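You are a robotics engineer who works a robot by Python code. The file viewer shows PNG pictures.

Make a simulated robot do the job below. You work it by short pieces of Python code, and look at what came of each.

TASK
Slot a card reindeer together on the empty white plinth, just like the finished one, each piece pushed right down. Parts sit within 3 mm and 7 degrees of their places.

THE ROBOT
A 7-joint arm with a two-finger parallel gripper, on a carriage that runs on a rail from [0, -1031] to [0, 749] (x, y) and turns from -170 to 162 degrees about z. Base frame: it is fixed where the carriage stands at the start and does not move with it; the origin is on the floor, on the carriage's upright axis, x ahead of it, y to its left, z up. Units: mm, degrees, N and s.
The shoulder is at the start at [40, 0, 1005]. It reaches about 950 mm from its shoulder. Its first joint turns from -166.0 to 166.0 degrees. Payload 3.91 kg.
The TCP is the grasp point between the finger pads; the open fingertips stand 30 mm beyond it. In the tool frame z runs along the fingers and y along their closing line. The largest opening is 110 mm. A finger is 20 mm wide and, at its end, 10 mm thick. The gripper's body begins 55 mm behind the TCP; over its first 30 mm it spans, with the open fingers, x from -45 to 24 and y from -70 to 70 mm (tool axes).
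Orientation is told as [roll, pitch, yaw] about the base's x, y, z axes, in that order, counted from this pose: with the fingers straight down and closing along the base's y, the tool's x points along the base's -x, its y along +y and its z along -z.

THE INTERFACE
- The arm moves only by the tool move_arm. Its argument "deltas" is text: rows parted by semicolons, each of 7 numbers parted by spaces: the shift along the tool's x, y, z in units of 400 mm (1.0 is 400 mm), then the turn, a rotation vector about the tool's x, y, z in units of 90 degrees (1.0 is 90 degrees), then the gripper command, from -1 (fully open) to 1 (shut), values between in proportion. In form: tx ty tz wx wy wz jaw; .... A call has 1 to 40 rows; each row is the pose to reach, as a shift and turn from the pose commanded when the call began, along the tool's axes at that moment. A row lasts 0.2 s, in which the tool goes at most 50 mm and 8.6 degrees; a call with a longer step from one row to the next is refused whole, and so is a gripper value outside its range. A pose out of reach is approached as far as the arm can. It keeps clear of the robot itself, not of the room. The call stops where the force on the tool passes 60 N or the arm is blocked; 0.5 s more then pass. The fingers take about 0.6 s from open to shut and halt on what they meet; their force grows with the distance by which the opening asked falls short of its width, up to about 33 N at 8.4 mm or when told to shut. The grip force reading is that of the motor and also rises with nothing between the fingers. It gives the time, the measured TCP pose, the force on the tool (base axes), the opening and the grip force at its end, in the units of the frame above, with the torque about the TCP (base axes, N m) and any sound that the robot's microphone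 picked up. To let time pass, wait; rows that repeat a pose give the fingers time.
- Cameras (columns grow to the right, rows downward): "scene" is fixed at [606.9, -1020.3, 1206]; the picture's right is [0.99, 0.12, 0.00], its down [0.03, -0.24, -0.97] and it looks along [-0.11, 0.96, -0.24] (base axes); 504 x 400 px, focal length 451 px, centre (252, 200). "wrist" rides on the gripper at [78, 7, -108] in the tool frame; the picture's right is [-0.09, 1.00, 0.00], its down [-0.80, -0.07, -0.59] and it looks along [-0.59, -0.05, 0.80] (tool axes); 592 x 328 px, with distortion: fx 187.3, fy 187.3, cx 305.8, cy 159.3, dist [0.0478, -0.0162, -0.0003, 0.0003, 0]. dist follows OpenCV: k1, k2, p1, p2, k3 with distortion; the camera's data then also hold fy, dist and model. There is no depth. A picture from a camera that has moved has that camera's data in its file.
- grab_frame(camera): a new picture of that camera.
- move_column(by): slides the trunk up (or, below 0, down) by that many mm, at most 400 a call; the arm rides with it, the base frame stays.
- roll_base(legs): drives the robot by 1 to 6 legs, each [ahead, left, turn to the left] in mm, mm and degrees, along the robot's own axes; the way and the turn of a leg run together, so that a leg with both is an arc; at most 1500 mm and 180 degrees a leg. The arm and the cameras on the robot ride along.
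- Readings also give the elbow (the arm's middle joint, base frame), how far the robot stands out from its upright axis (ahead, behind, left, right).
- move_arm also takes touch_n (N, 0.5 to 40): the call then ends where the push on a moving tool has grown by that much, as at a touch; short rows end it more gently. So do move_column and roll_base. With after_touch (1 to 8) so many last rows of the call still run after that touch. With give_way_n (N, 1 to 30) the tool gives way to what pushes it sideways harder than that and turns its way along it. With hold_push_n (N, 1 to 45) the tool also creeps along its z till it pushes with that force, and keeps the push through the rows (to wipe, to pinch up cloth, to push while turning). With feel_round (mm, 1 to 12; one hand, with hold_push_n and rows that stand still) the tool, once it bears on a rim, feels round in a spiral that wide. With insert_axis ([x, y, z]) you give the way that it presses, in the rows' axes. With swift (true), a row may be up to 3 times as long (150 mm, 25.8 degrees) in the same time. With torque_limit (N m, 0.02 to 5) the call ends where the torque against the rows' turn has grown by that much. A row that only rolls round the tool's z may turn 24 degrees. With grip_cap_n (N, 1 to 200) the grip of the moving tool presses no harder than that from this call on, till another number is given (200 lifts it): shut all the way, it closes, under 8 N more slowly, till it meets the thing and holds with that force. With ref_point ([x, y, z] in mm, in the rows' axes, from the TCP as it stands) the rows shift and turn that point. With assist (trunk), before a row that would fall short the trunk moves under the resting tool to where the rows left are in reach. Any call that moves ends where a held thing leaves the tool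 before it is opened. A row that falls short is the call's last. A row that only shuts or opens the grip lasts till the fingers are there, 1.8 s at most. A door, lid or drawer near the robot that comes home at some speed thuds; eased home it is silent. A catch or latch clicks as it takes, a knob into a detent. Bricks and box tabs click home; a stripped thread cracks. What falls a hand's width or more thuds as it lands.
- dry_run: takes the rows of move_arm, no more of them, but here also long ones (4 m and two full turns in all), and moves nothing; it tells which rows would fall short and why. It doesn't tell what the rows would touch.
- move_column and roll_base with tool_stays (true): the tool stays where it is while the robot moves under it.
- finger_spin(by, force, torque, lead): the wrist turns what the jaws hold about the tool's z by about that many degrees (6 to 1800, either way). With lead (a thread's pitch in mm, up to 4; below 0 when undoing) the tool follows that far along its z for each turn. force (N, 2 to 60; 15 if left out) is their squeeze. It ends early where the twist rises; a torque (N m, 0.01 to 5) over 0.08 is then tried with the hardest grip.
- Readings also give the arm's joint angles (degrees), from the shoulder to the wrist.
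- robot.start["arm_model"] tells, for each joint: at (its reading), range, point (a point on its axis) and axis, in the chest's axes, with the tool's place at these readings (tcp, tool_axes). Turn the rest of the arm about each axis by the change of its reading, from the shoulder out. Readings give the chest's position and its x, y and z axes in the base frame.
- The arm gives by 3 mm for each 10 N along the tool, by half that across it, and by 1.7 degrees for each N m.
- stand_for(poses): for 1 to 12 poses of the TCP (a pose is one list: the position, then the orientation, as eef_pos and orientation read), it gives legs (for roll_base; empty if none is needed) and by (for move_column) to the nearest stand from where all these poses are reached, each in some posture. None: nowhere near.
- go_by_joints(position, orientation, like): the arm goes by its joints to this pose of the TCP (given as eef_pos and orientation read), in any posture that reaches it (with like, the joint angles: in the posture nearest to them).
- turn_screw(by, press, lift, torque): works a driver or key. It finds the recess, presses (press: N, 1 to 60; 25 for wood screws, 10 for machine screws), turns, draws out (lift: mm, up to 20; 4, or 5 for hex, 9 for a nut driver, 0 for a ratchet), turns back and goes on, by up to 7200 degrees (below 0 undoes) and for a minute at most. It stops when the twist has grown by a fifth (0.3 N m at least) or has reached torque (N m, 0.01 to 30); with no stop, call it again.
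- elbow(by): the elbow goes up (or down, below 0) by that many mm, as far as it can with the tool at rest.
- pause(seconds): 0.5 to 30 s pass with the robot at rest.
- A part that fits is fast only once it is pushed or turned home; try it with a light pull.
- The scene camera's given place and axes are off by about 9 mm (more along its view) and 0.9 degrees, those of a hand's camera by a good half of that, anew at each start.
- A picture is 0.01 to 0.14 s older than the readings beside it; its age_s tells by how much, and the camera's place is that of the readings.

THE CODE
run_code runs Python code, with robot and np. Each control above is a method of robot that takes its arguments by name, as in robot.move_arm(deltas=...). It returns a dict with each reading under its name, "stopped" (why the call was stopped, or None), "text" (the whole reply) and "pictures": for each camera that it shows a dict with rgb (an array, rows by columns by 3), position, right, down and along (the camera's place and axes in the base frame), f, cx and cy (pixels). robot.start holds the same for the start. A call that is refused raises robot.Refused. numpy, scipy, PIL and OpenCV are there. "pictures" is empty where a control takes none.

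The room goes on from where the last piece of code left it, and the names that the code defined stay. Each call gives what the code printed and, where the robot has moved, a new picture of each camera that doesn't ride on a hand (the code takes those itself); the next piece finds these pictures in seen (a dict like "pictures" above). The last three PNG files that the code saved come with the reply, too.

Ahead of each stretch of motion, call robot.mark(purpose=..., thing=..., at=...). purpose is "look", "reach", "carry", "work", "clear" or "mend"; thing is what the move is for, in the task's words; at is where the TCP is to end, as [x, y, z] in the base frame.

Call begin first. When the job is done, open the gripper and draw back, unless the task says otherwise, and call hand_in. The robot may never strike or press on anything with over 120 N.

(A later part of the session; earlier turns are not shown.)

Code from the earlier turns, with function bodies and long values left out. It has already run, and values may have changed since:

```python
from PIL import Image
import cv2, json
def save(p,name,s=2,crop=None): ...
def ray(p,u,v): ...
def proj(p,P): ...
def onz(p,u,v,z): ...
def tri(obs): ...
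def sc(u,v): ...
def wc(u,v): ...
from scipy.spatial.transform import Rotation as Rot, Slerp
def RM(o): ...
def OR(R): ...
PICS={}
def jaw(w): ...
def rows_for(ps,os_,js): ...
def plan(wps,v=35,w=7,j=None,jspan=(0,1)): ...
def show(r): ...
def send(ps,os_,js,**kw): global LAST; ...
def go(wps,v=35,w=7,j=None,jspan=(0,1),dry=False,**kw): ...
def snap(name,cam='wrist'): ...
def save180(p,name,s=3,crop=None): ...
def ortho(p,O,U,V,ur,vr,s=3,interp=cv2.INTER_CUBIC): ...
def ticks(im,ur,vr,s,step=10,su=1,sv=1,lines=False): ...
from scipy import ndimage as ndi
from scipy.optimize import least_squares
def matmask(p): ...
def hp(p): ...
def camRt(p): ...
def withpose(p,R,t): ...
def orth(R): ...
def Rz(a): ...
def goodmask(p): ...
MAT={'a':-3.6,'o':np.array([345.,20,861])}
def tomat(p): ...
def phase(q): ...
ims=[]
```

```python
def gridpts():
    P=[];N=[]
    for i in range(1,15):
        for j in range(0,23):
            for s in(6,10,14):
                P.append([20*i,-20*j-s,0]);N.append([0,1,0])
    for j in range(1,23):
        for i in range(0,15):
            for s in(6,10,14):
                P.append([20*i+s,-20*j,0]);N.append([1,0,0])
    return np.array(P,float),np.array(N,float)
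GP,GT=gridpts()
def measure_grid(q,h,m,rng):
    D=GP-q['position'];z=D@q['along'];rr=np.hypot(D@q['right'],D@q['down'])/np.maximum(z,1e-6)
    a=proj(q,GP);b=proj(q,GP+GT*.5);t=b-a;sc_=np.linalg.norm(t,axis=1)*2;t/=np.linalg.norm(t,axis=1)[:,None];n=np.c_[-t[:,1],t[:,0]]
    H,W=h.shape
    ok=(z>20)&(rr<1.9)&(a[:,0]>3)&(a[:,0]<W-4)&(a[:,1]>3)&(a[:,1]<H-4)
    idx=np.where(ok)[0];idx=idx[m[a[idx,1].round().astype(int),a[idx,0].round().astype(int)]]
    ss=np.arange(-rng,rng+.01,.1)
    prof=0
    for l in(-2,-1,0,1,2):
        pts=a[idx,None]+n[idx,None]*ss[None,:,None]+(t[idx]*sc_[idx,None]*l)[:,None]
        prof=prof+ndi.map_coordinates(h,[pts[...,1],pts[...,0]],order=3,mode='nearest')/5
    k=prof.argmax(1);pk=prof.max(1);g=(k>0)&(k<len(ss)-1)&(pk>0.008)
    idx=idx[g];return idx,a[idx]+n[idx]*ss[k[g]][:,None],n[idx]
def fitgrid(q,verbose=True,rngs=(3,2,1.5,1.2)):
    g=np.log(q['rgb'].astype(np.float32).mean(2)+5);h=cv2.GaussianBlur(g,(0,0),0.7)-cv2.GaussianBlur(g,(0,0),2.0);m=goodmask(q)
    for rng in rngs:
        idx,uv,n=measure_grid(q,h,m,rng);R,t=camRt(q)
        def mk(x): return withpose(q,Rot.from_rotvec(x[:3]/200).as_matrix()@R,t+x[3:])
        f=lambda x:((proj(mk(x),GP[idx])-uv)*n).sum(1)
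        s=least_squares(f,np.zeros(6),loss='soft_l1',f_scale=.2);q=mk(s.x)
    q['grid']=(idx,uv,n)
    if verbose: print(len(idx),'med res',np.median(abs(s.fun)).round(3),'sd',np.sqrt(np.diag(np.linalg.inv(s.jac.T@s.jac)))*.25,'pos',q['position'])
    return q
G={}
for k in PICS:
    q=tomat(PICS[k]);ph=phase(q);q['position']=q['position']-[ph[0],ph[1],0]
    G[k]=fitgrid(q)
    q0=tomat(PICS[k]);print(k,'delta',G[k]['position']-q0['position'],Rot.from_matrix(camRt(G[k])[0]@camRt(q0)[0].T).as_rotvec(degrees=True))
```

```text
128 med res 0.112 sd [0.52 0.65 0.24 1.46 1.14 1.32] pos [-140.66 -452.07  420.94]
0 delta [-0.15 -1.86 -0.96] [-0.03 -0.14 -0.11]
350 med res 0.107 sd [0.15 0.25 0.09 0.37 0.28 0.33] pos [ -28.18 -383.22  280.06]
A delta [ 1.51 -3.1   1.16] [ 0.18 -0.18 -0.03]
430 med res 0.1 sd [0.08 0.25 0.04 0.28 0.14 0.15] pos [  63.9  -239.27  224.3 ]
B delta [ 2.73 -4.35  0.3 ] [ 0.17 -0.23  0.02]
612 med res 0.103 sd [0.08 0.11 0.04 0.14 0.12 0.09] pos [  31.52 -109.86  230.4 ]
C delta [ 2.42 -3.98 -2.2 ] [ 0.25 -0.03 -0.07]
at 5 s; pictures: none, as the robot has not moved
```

```python
ims=[]
for k in ['A','B','C']:
    ur=(90,190);vr=(-140,-10)
    ims.append(ticks(ortho(G[k],[0,0,20],[0,-1,0],[-1,0,0],ur,vr,6),ur,vr,6,10,-1,-1))
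Image.fromarray(np.hstack(ims)).save('o.png')
ims=[]
for k in ['A','B','C']:
    ur=(0,450);vr=(-100,5)
    ims.append(ticks(ortho(G[k],[229,0,0],[0,-1,0],[0,0,-1],ur,vr,4),ur,vr,4,10,-1,-1))
Image.fromarray(np.vstack(ims)).save('o2.png')
```

```text
at 5 s; pictures: o.png, o2.png
```

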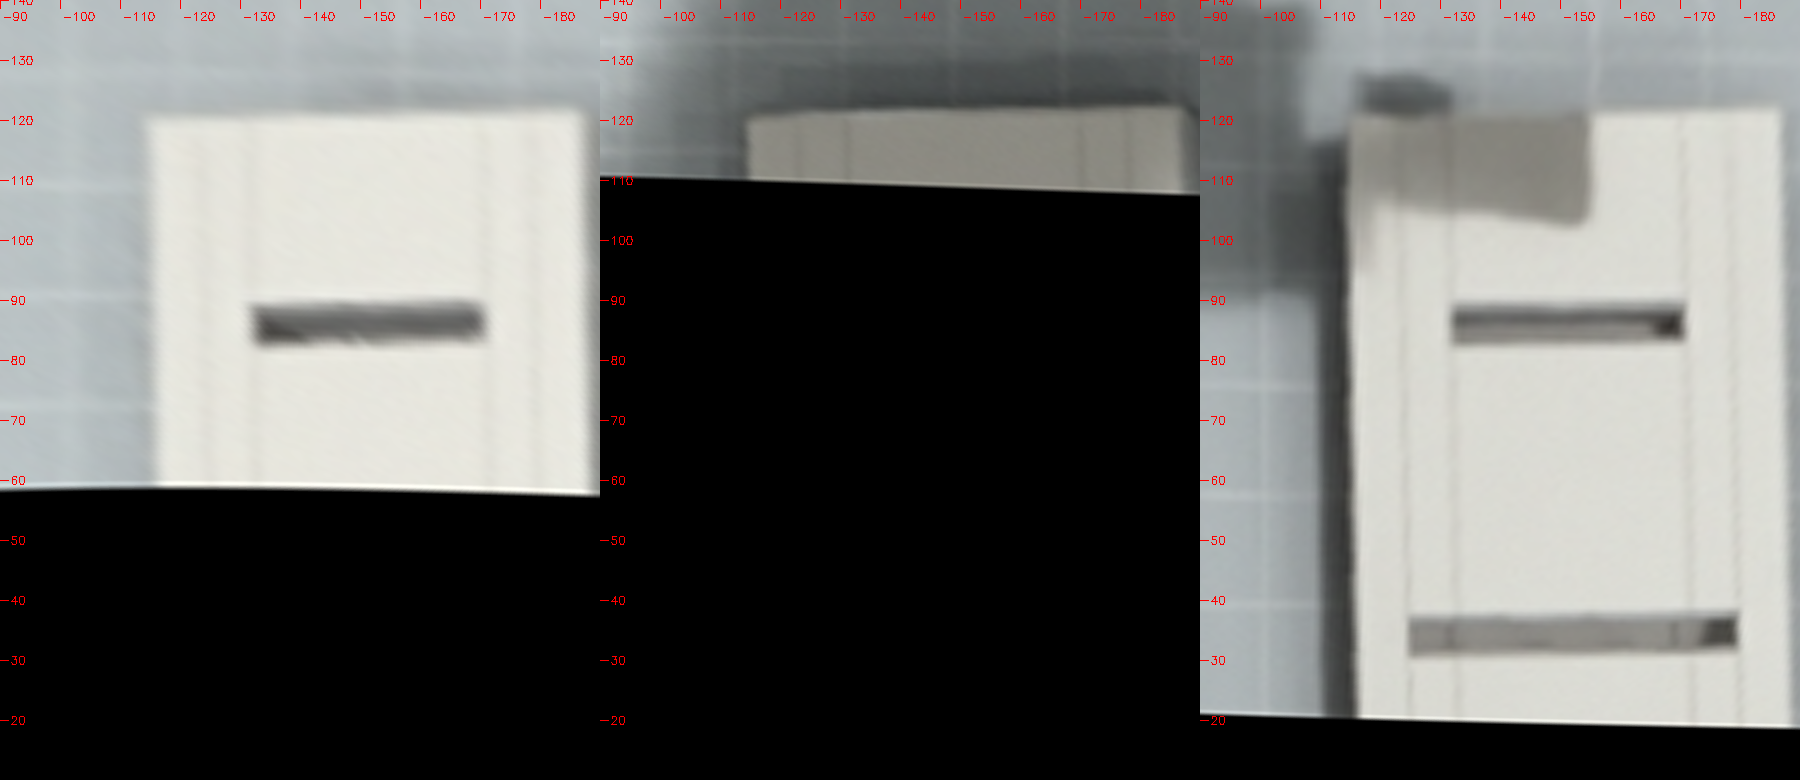

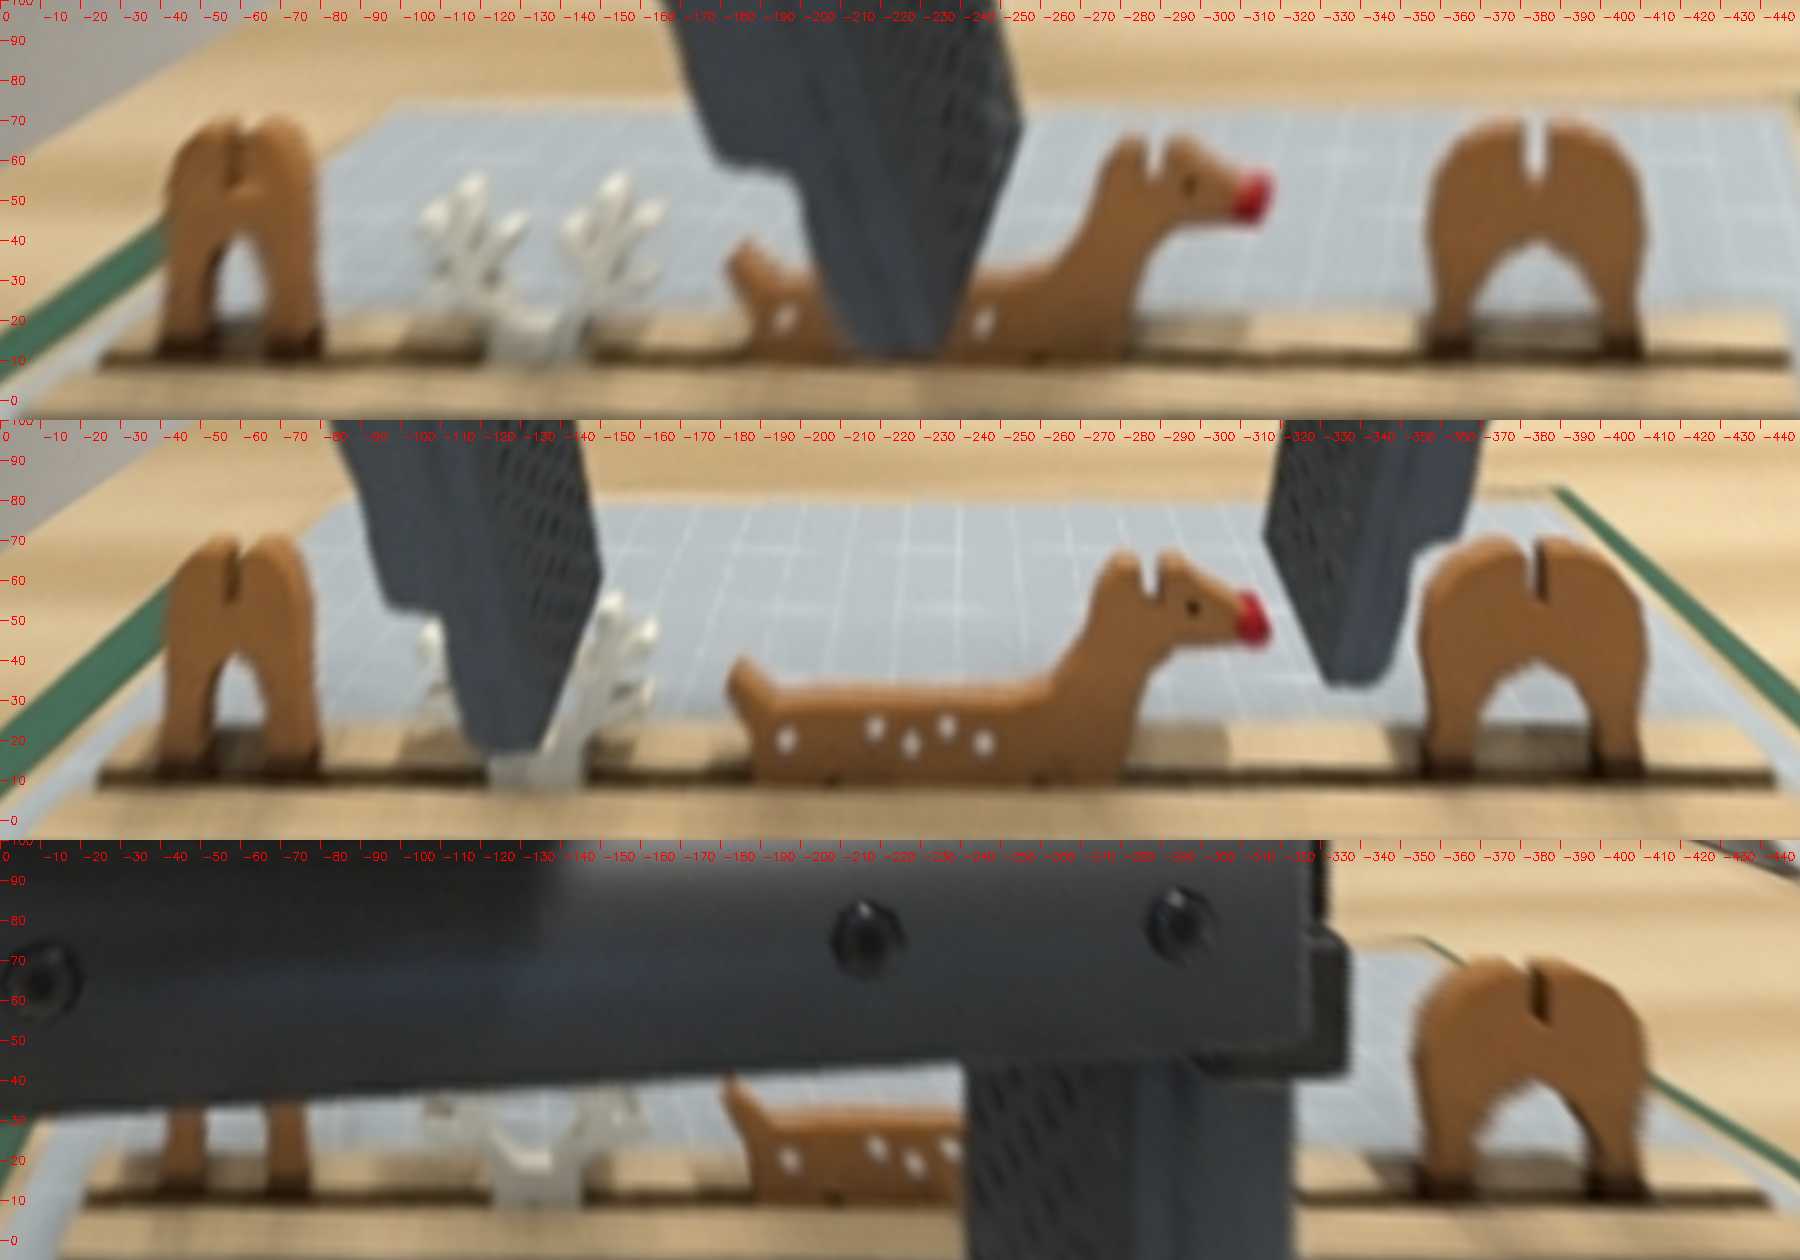

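```python
Rtc0=Rot.from_euler('xyz',[-36.55,0.0,95.02],degrees=True).as_matrix();ttc0=np.array([77.3,6.9,-108.6])
def toolcam(p,R=None,t=None): return withpose(p,Rtc0 if R is None else R,ttc0 if t is None else t)
def zoom(p,crop,s,pts=None,gamma=1):
    im=p['rgb'][crop[1]:crop[3],crop[0]:crop[2]]
    im=(255*(im/255.)**gamma).astype(np.uint8)
    im=cv2.resize(np.ascontiguousarray(im),None,fx=s,fy=s,interpolation=cv2.INTER_CUBIC)
    if pts is not None:
        for u,v in pts: cv2.circle(im,(int(round((u-crop[0]+.5)*s-.5)),int(round((v-crop[1]+.5)*s-.5))),2,(255,0,0),-1)
    return im
tips=np.array([[x,y,30] for y in(-55.1,55.1) for x in(10,-10)])
pt=proj(toolcam(PICS['C']),tips);print(pt)
a=[np.hstack([zoom(PICS[k],(180,105,260,200),9,pt,.6),zoom(PICS[k],(365,105,445,200),9,pt,.6)]) for k in 'C']
Image.fromarray(np.vstack(a)).save('o.png')
ims=[]
for k in ['0','A','C']:
    ur=(280,470);vr=(-170,-30)
    ims.append(ticks(ortho(G[k],[0,0,20],[0,-1,0],[-1,0,0],ur,vr,3.2),ur,vr,3.2,10,-1,-1))
Image.fromarray(np.hstack(ims)).save('o2.png')
```

```text
[[237.6  129.6 ]
 [244.58 149.88]
 [374.25 118.57]
 [371.11 140.44]]
at 5 s; pictures: o.png, o2.png
```

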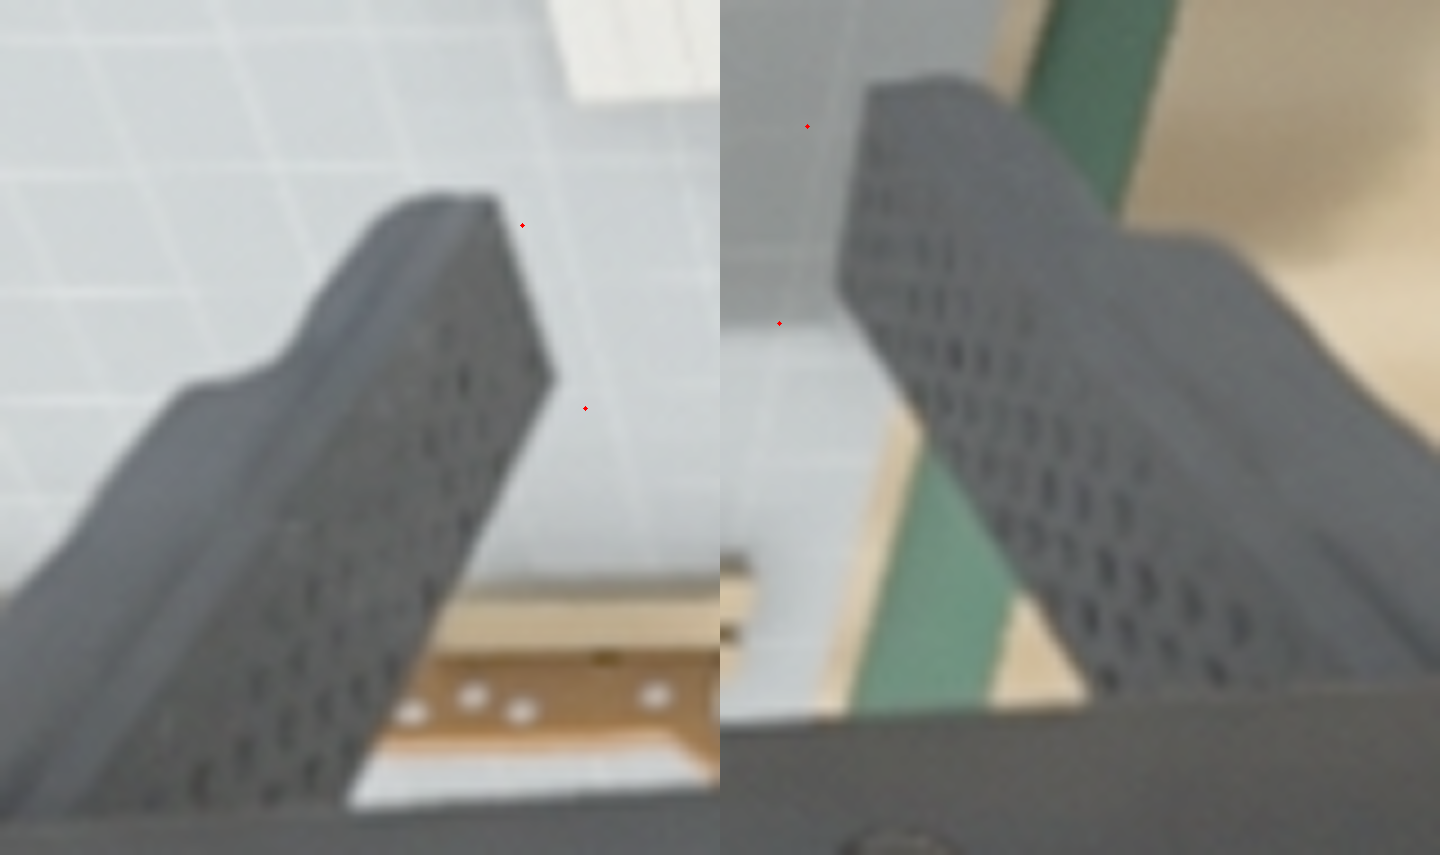

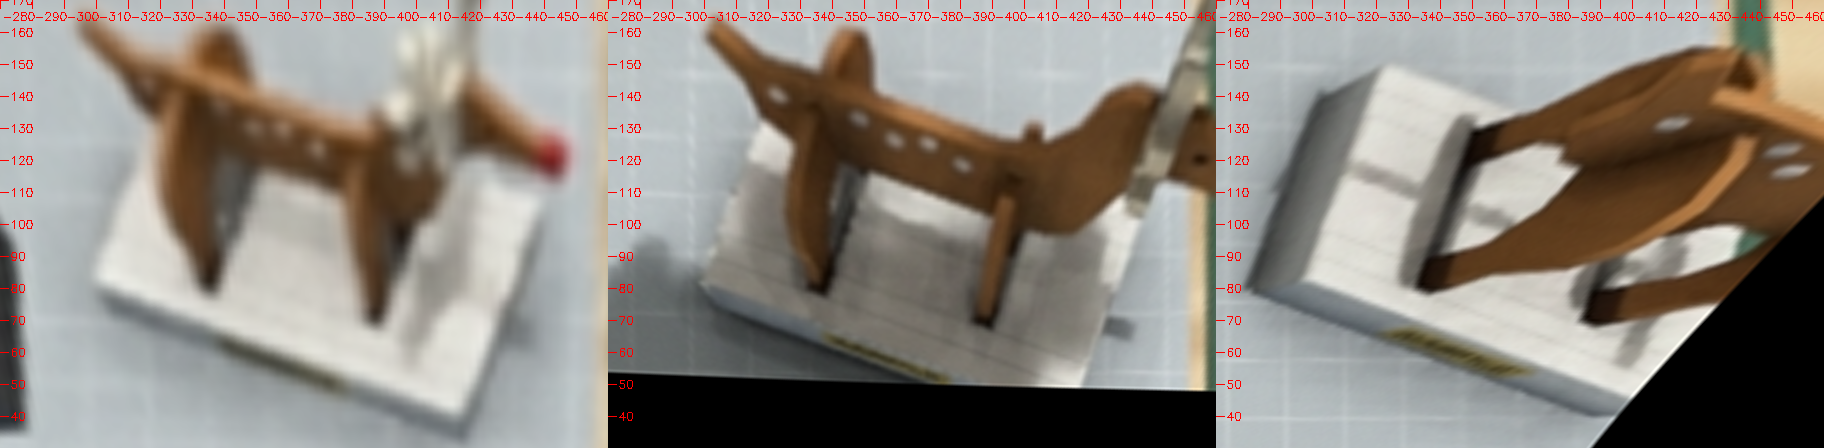

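```python
tipuv=np.array([[234.7,126.3],[241.3,146.6],[381.0,114.4],[377.4,136.6]])
def toolposes(p):
    out=[(p['cmd'][0],RM(p['cmd'][1])),(p['meas'][0],RM(p['meas'][1]))]
    R,t=camRt(p);Rt=orth(R)@Rtc0.T;out.append((t-Rt@ttc0,Rt));return out
CAL={}
def calib(keys,wt=1/.5,verbose=True):
    def unpack(x):
        return Rot.from_rotvec(x[:3],degrees=True).as_matrix()@Rtc0,ttc0+x[3:6],Rot.from_euler('xyz',[x[10],x[11],x[6]],degrees=True).as_matrix(),x[7:10]
    def f(x,split=False):
        Rtc,ttc,Q,o=unpack(x);res=[];tab=[]
        for k in keys:
            Rg,tg=camRt(G[k]);Rt=Q@Rg@Rtc.T;pt=Q@tg+o-Rt@ttc
            w=.4 if k=='0' else 1
            for (pp,RR),nm in zip(toolposes(PICS[k]),('cmd','meas','cam')):
                dp=pt-pp;dr=Rot.from_matrix(Rt@RR.T).as_rotvec(degrees=True)
                ww=w*(PICS[k].get('wcmd',1) if nm=='cmd' else 1)
                res+=[dp/.9*ww,dr/.25*ww];tab.append((k,nm,dp,dr))
        res.append((proj(toolcam(PICS['C'],Rtc,ttc),tips)-tipuv).ravel()*wt)
        res+=[x[:3]/.6,x[3:6]/8,x[10:12]/.1]
        if split: return tab,res[-4]/wt
        return np.concatenate(res)
    s=least_squares(f,np.r_[np.zeros(6),-3.6,345,20,855,0,0])
    CAL.update(zip(('Rtc','ttc','Q','o'),unpack(s.x)));CAL['a']=s.x[6]
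    print('x',s.x,'\nsd',np.sqrt(np.diag(np.linalg.inv(s.jac.T@s.jac))))
    tab,tr=f(s.x,True);print('tip res',tr)
    if verbose:
        for t in tab: print(*t)
calib(list(G))
```

```text
x [ -0.25  -0.14  -0.32  -6.65  -2.91   7.27  -3.19 349.17  21.24 855.68   0.04  -0.01] 
sd [0.11 0.12 0.13 0.39 0.41 0.48 0.12 0.67 0.45 0.65 0.08 0.09]
tip res [-0.27 -0.93  0.72  0.73  0.03 -0.58 -0.44  0.89]
0 cmd [0.48 0.82 0.92] [-0.19  0.03 -0.05]
0 meas [0.88 1.42 1.02] [-0.19 -0.07 -0.05]
0 cam [0.37 0.35 0.69] [-0.24 -0.01 -0.02]
A cmd [ 0.54  0.99 -0.81] [ 0.07  0.12 -0.05]
A meas [-0.16 -0.31 -0.61] [ 0.07 -0.18  0.05]
A cam [-0.49  0.51  0.27] [ 0.09 -0.07 -0.  ]
B cmd [-1.14 -0.04 -0.05] [-0.1   0.17  0.28]
B meas [ 0.16 -0.44  0.65] [ 0.09 -0.03  0.04]
B cam [ 0.18 -0.03  0.34] [ 0.04 -0.12  0.06]
C cmd [ 0.22  0.1  -0.23] [-0.2  -0.06 -0.15]
C meas [ 0.12 -1.4   0.47] [-0.1   0.14  0.05]
C cam [ 0.29  0.2  -0.45] [0.04 0.08 0.02]
at 5 s; pictures: none, as the robot has not moved
```

```python
ax=np.array([-0.33,-0.944,0]);nx=np.array([0.944,-0.33,0]);Hc=np.array([105.5,-344,0])
ims=[]
for k in ['0','A','C']:
    ur=(-40,125);vr=(-170,0)
    ims.append(ticks(ortho(G[k],Hc-2.5*nx,ax,[0,0,-1],ur,vr,3.6),ur,vr,3.6,10,1,-1))
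Image.fromarray(np.hstack(ims)).save('o.png')
# spots triangulated
def blob(p,uv,r=2.5):
    im=p['rgb'].astype(float)[...,2];u,v=uv
    for _ in range(4):
        yy,xx=np.mgrid[int(v)-4:int(v)+6,int(u)-4:int(u)+6];w=im[yy,xx];d=np.hypot(xx-u,yy-v)
        w=np.clip(w-np.percentile(w[d<4],40),0,None)*np.exp(-(d/r)**4);u=(w*xx).sum()/w.sum();v=(w*yy).sum()/w.sum()
    return u,v
SP=[]
for y,z in[(-197.1,21),(-219.2,24),(-228,20),(-236.8,24),(-246,20)]:
    obs=[]
    for k in (['A','B','C'] if y>-200 else ['B','C'] if y>-240 else ['A','B']):
        obs.append((G[k],*blob(G[k],proj(G[k],[228,y,z])[0],2.0)))
    X,e=tri(obs);SP.append(X);print(X,e)
ims=[]
for k in ['C']:
    ur=(-40,40);vr=(-110,0)
    ims.append(ticks(ortho(G[k],Hc-2.5*ax,nx,[0,0,-1],ur,vr,6),ur,vr,6,10,1,-1))
Image.fromarray(np.hstack(ims)).save('o2.png')
```

```text
[ 228.09 -196.89   21.4 ] [array([ 0. , -0.1]), array([-0.,  0.]), array([0. , 0.1])]
[ 228.47 -218.92   23.81] [array([-0., -0.]), array([0., 0.])]
[ 227.83 -227.84   20.58] [array([-0., -0.]), array([0., 0.])]
[ 227.78 -236.77   24.57] [array([-0. , -0.2]), array([0. , 0.2])]
[ 228.68 -245.9    19.84] [array([ 0., -0.]), array([-0. ,  0.1])]
at 5 s; pictures: o.png, o2.png
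```

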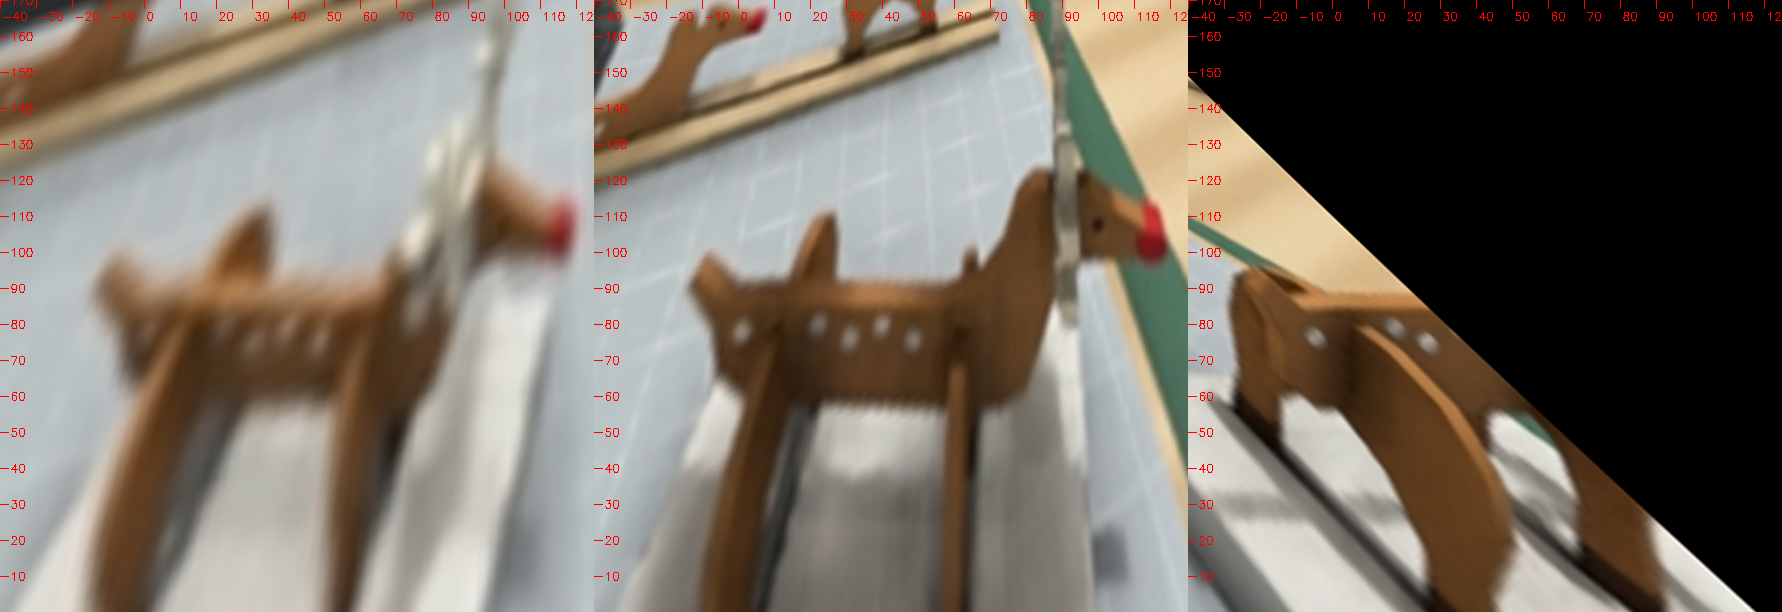

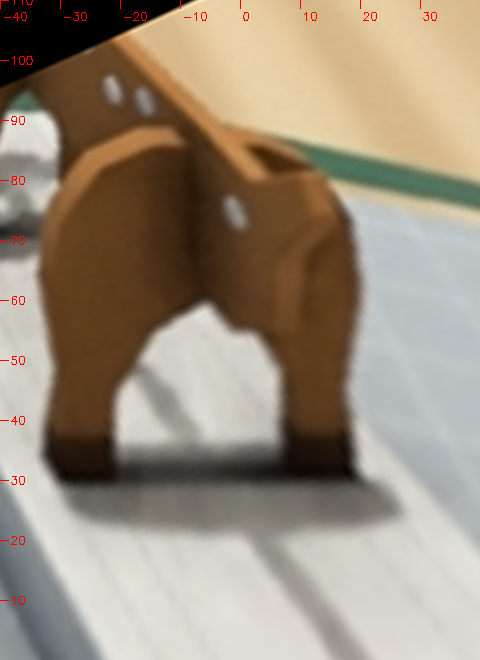

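```python
FS=[]
for u,z,ks in[(1.2,78,'AC'),(22.3,80,'AC'),(31,76,'AC')]:
    X0=Hc-2.5*nx+ax*u+[0,0,z]
    uc={1.2:(-4.3,76),22.3:(17.5,79),31:(27,75)}[u];X1=Hc-2.5*nx+ax*uc[0]+[0,0,uc[1]]
    X,e=tri([(G['A'],*blob(G['A'],proj(G['A'],X0)[0],2)),(G['C'],*blob(G['C'],proj(G['C'],X1)[0],4))]);FS.append(X);print(X,e)
Hc=np.array([105,-354.5,0]);
for X in FS: print((X-Hc)@ax,(X-Hc)@nx,X[2])
off=np.mean([(X-Hc)@nx for X in FS])
ims=[]
for k in ['A','C']:
    ur=(-40,115);vr=(-170,0)
    ims.append(ticks(ortho(G[k],Hc+off*nx,ax,[0,0,-1],ur,vr,4.5),ur,vr,4.5,10,1,-1))
ur=(-40,40)
ims.append(ticks(ortho(G['C'],Hc-2.5*ax,nx,[0,0,-1],ur,vr,4.5),ur,vr,4.5,10,1,-1))
Image.fromarray(np.hstack(ims)).save('o.png')
ims=[]
for k in ['A','B']:
    ur=(30,170);vr=(-80,0)
    ims.append(ticks(ortho(G[k],[228.1,0,0],[0,-1,0],[0,0,-1],ur,vr,6),ur,vr,6,10,-1,-1))
ims2=[]
for k in ['A','B']:
    ur=(280,420);vr=(-80,0)
    ims2.append(ticks(ortho(G[k],[228.1,0,0],[0,-1,0],[0,0,-1],ur,vr,6),ur,vr,6,10,-1,-1))
Image.fromarray(np.vstack([np.hstack(ims),np.hstack(ims2)])).save('o2.png')
```

```text
[ 106.   -343.12   73.4 ] [array([-0. ,  0.1]), array([-0. , -0.2])]
[  98.34 -363.95   76.43] [array([-0. ,  0.2]), array([-0. , -0.3])]
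[  95.27 -372.29   72.52] [array([-0. ,  0.2]), array([-0. , -0.2])]
-11.06815795178691 -2.814005082596931 73.39917515471619
11.118256481179136 -3.173489181777187 76.42506060353163
20.004804546171982 -3.3093595058990513 72.52196662826427
at 5 s; pictures: o.png, o2.png
```

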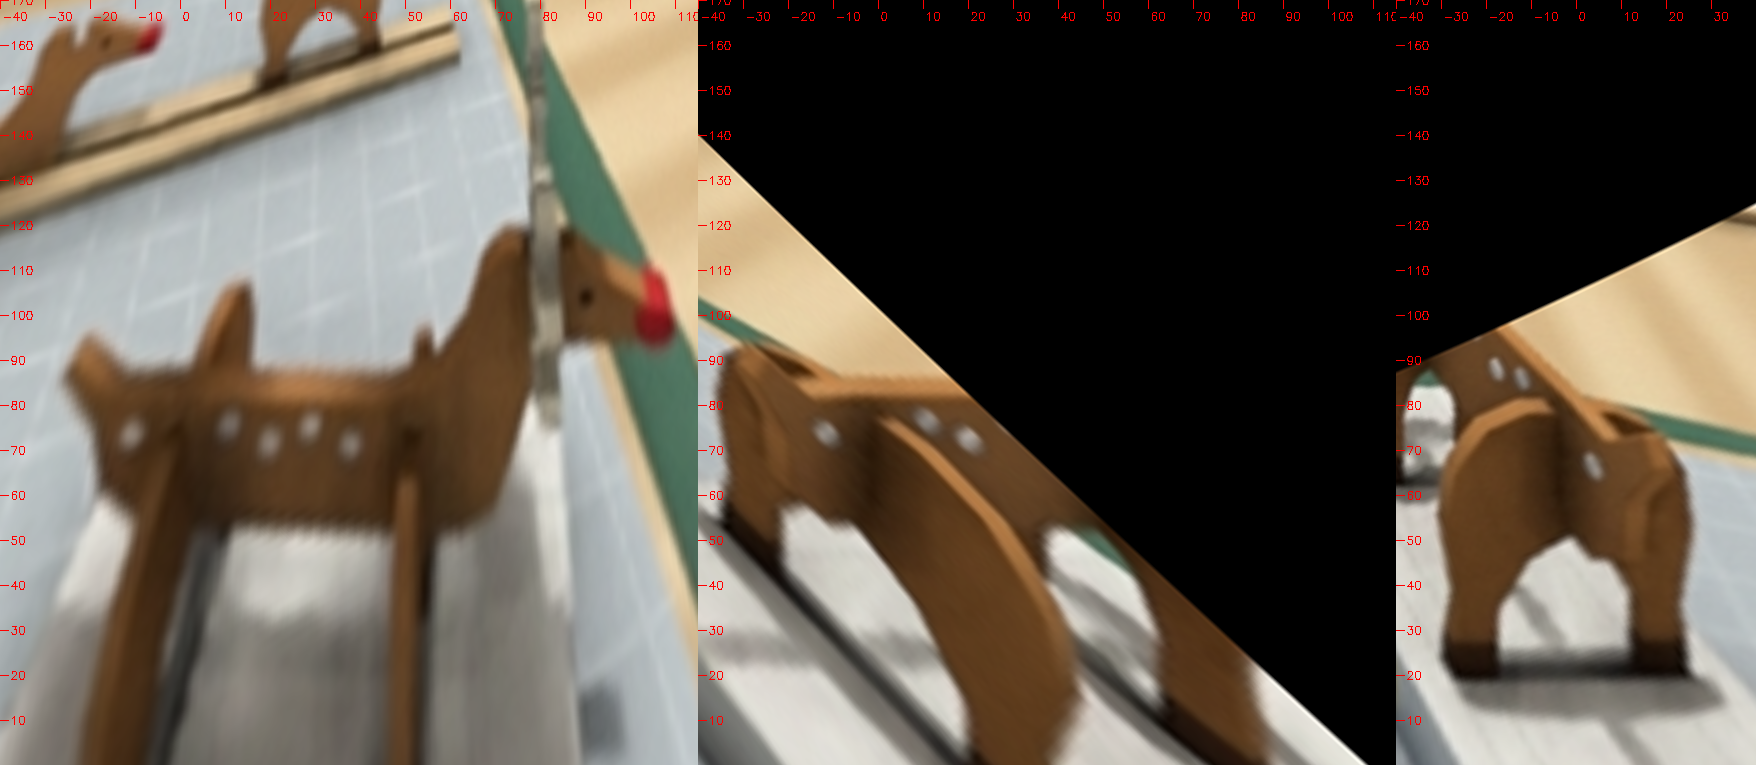

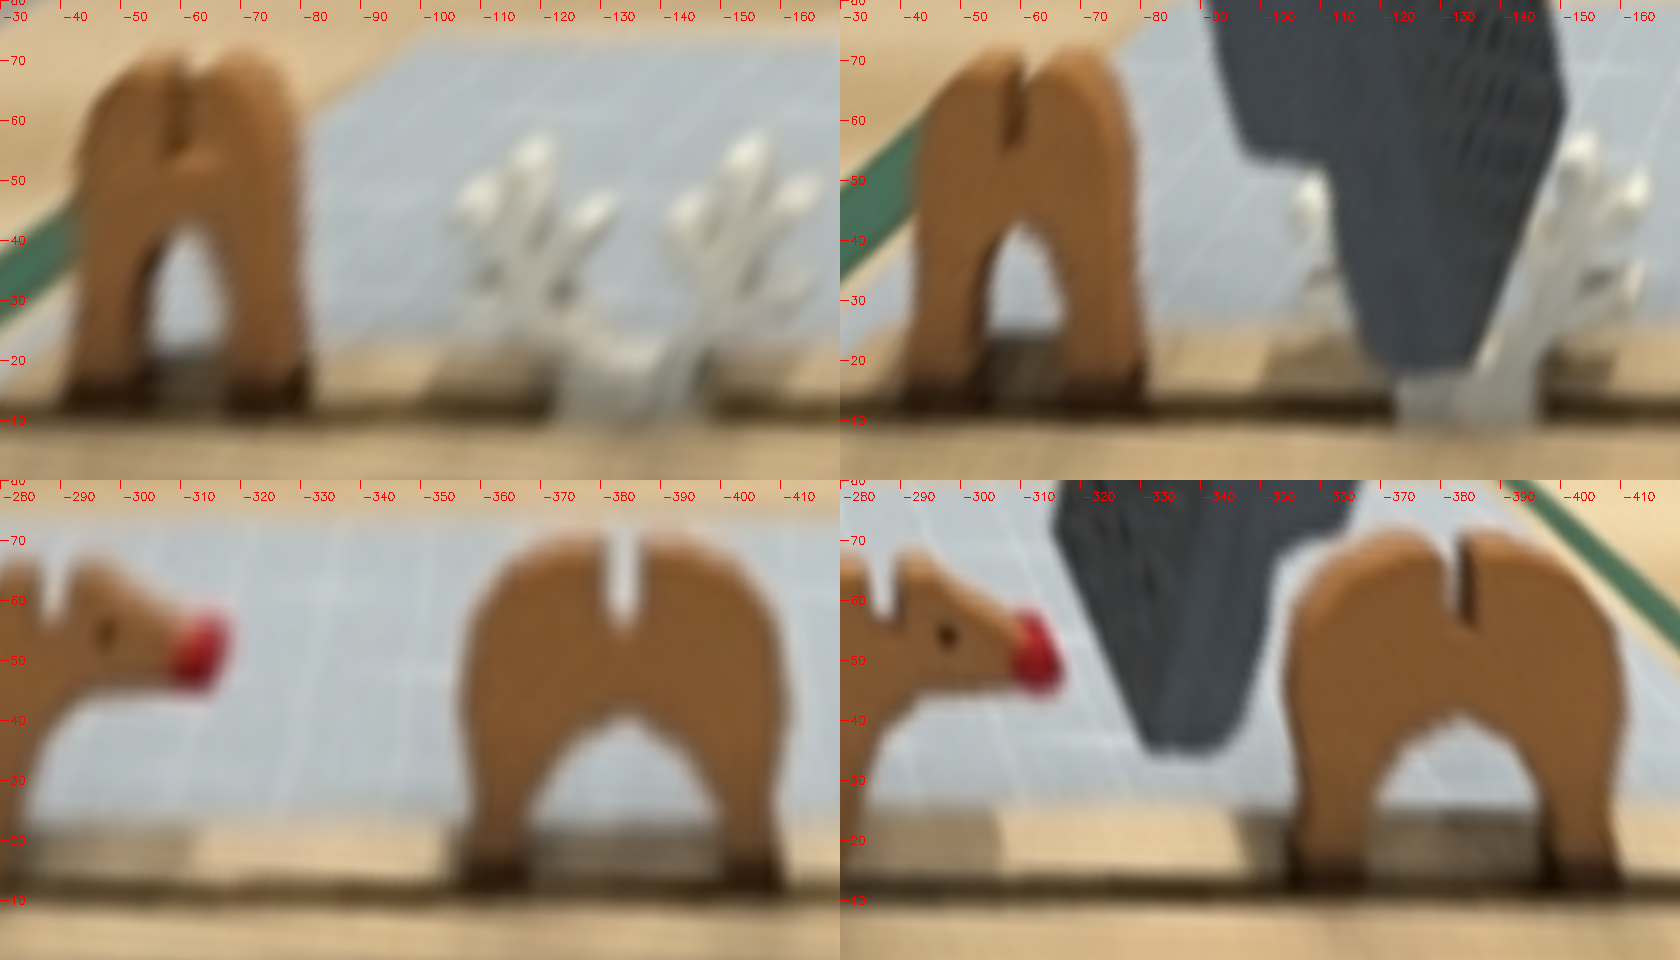

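```python
def M2B(m): return CAL['Q']@np.array(m,float)+CAL['o']
def B2M(b): return CAL['Q'].T@(np.array(b,float)-CAL['o'])
def brown(p):
    im=p['rgb'].astype(np.float32);return (im[...,0]-im[...,2])
def sil_center(k,y0,hw,zs,x=230.6,sign=1,chan=None):
    q=dict(G[k]);q['rgb']=(G[k]['rgb'].astype(np.float32).mean(2) if chan is None else chan(G[k]))*sign
    s=10;o=ortho(q,[x,y0,0],[0,1,0],[0,0,1],(-hw-9,hw+9),zs,s).mean(0);g=ndi.gaussian_filter1d(o,3,order=1);us=np.arange(len(o))/s-hw-9
    l=us[np.argmin(np.where(abs(us+hw)<7,g,0))];r=us[np.argmax(np.where(abs(us-hw)<7,g,0))]
    return y0+(l+r)/2,r-l
for k in 'ABC':
    print(k,'front',[np.round(sil_center(k,-59,20,z),2) for z in[(27,33),(33,39)]],'hind',[np.round(sil_center(k,-384,28,z),2) for z in[(28,36),(38,46)]])
tgt=M2B([230.6,-59.3,112]);print(tgt)
yaw=CAL['a']-90
go([(tgt,[0,0,yaw])],j=jaw(30),dry=True)
```

```text
A front [array([-58.6,  38. ]), array([-54.7,  45.2])] hind [array([-383.95,   52.9 ]), array([-384.1,   55.6])]
B front [array([-58.15,  37.9 ]), array([-58.1,  38. ])] hind [array([-384.85,   55.7 ]), array([-384.5,   58.2])]
C front [array([-58.75,  35.5 ]), array([-61.8,  33. ])] hind [array([-384.85,   56.7 ]), array([-384.95,   60.1 ])]
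[576.09 -50.88 967.68]
17 every row is in reach
at 5 s; pictures: scene
```

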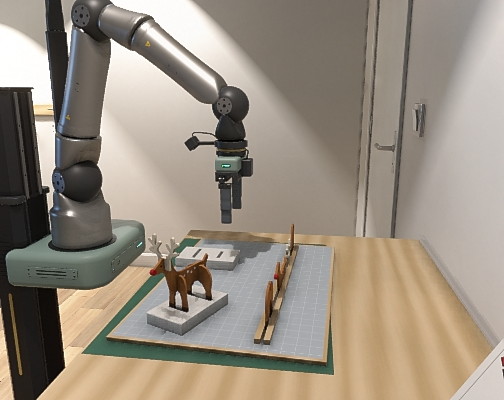

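```python
def addview(k,verbose=True,init=None):
    p=snap(k);Rt=RM(p['meas'][1]);pt=np.array(p['meas'][0])
    R,t=camRt(p);Rt=orth(R)@Rtc0.T;pt=(pt+t-Rt@ttc0)/2
    q=withpose(p,CAL['Q'].T@Rt@CAL['Rtc'],B2M(pt+Rt@CAL['ttc']))
    G[k]=fitgrid(q,verbose)
    print('shift',G[k]['position']-q['position']);return G[k]
def tool_in_mat(k):
    Rg,tg=camRt(G[k]);Rt=Rg@CAL['Rtc'].T;return tg-Rt@CAL['ttc'],Rt
tgt=M2B([230.4,-58.5,112])
robot.mark(purpose='reach',thing='front legs',at=list(M2B([230.4,-58.5,62])))
go([([525,-66,975],[0,0,-45])],j=jaw(70))
addview('D')
go([(tgt,[0,0,yaw])],j=jaw(30))
addview('E')
Image.fromarray(np.vstack([zoom(PICS[k],(30,0,592,210),3) for k in 'DE'])).save('o.png')
calib(list(G))
```

```text
t 7.6 pos [527.5, -66.9, 974.1] ori [0.0, 0.1, -44.9] F [0.8, 0.6, 1.1] T [-0.01, 0.01, -0.02] open 70.2 gf 0.0 stopped None
  >> joints allow a turn about the tool's z of: [190.0, -260.0]
520 med res 0.1 sd [0.11 0.15 0.03 0.18 0.12 0.11] pos [132.63 -28.45 220.52]
shift [ 0.21 -0.83  0.73]
t 9.8 pos [575.2, -49.4, 967.9] ori [0.2, 0.2, -93.4] F [-0.3, 0.2, -0.4] T [0.0, 0.0, -0.01] open 29.9 gf 0.0 stopped None
  >> joints allow a turn about the tool's z of: [130.0, -300.0]
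328 med res 0.101 sd [0.28 0.18 0.09 0.2  0.33 0.2 ] pos [235.34  12.5  214.97]
shift [ 1.02 -0.03  1.19]
x [ -0.21  -0.02  -0.43  -6.69  -2.93   6.84  -3.13 348.22  21.07 855.69  -0.02   0.06] 
sd [0.08 0.09 0.11 0.29 0.34 0.43 0.09 0.43 0.43 0.55 0.06 0.07]
tip res [-0.1  -0.99  0.79  0.65 -0.19 -0.3  -0.66  1.1 ]
0 cmd [0.58 0.82 1.21] [-0.21 -0.01 -0.09]
0 meas [0.98 1.42 1.31] [-0.21 -0.11 -0.09]
0 cam [0.47 0.35 0.98] [-0.27 -0.06 -0.07]
A cmd [ 0.51  1.03 -0.71] [ 0.08  0.08 -0.08]
A meas [-0.19 -0.27 -0.51] [ 0.08 -0.22  0.02]
A cam [-0.51  0.55  0.37] [ 0.1  -0.11 -0.03]
B cmd [-1.41  0.04 -0.22] [-0.1   0.13  0.25]
B meas [-0.11 -0.36  0.48] [ 0.1  -0.07  0.  ]
B cam [-0.09  0.04  0.17] [ 0.04 -0.16  0.03]
C cmd [-0.27  0.11 -0.53] [-0.22 -0.1  -0.2 ]
C meas [-0.37 -1.39  0.17] [-0.12  0.1   0.  ]
C cam [-0.21  0.21 -0.75] [ 0.02  0.03 -0.02]
D cmd [ 1.2  -0.96 -0.96] [0.12 0.2  0.09]
D meas [-1.3  -0.06 -0.06] [ 0.05  0.12 -0.01]
D cam [ 0.89 -0.89  0.49] [ 0.04 -0.12  0.08]
E cmd [0.66 0.88 0.7 ] [ 0.18 -0.18  0.02]
E meas [1.39 0.21 0.48] [-0.    0.03  0.23]
E cam [-0.53  0.42  0.32] [0.04 0.07 0.14]
at 10 s; pictures: scene, o.png
```

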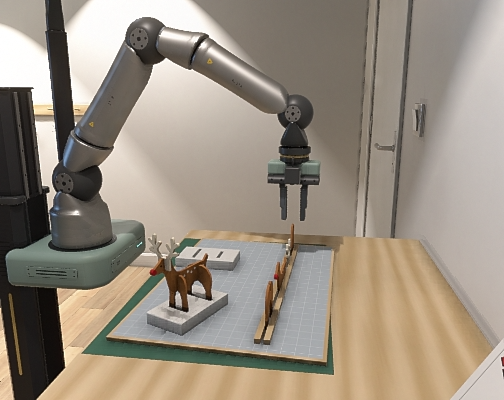

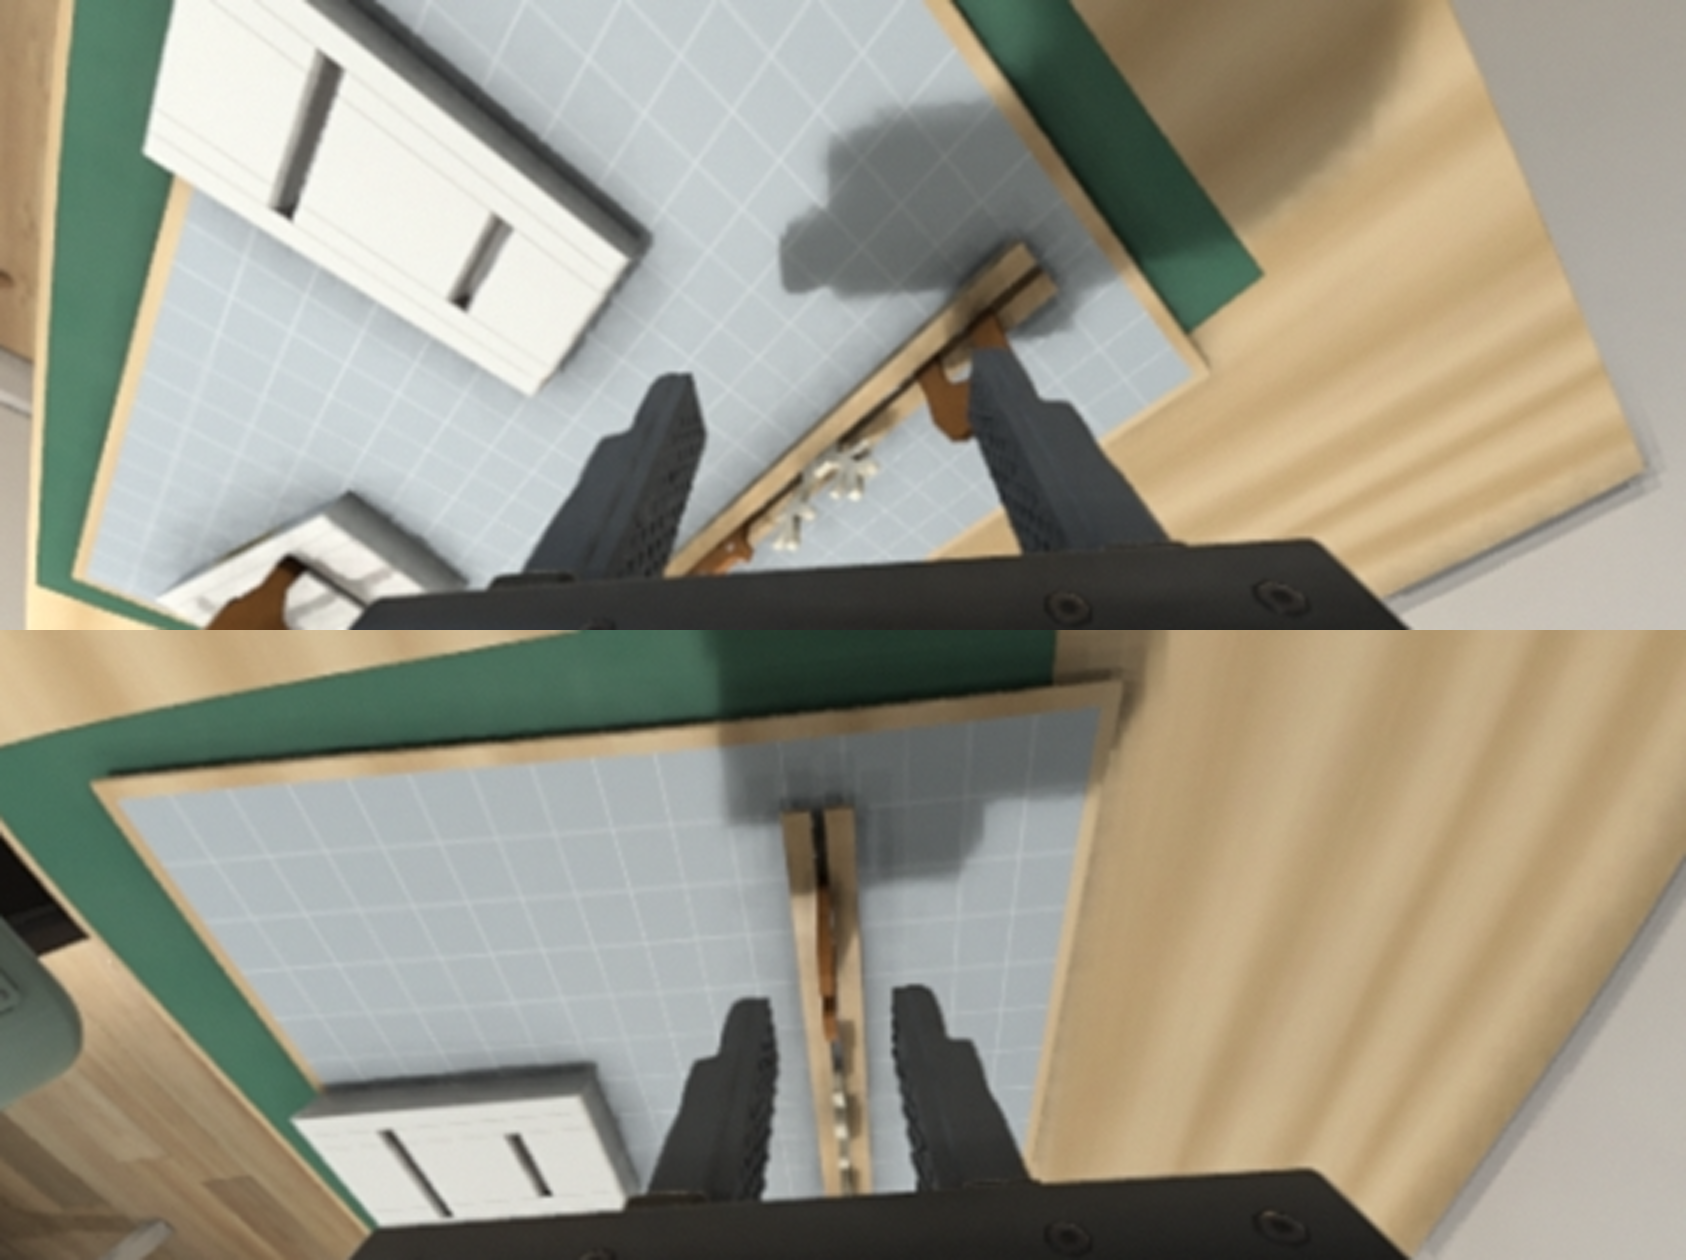

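```python
def tm(k):
    t,R=tool_in_mat(k);o=OR(R);print(k,'tool in mat',t,o);return t,o
tm('E')
ims=[]
for z in(10,45,65):
    ur=(210,250);vr=(-130,0)
    ims.append(ticks(ortho(G['E'],[0,0,z],[1,0,0],[0,1,0],ur,vr,8),ur,vr,8,5,1,1))
def tipsat(w): return np.array([[x,y,30] for y in(-w/2,w/2) for x in(10,-10)])
pt=proj(toolcam(PICS['E'],CAL['Rtc'],CAL['ttc']),np.vstack([tipsat(30),[[10,0,30],[10,0,0],[10,0,-20]]]))
z=zoom(PICS['E'],(265,70,350,174),10,pt,.7)
Image.fromarray(np.hstack(ims+[z])).save('o.png')
ims=[]
for k in 'CD':
    ur=(110,190);vr=(-125,-20)
    ims.append(ticks(ortho(G[k],[0,0,20],[0,-1,0],[-1,0,0],ur,vr,9),ur,vr,9,5,-1,-1))
Image.fromarray(np.hstack(ims)).save('o2.png')
```

```text
E tool in mat [231.75 -57.73 112.93] [  0.24   0.21 -90.04]
at 10 s; pictures: o.png, o2.png
```

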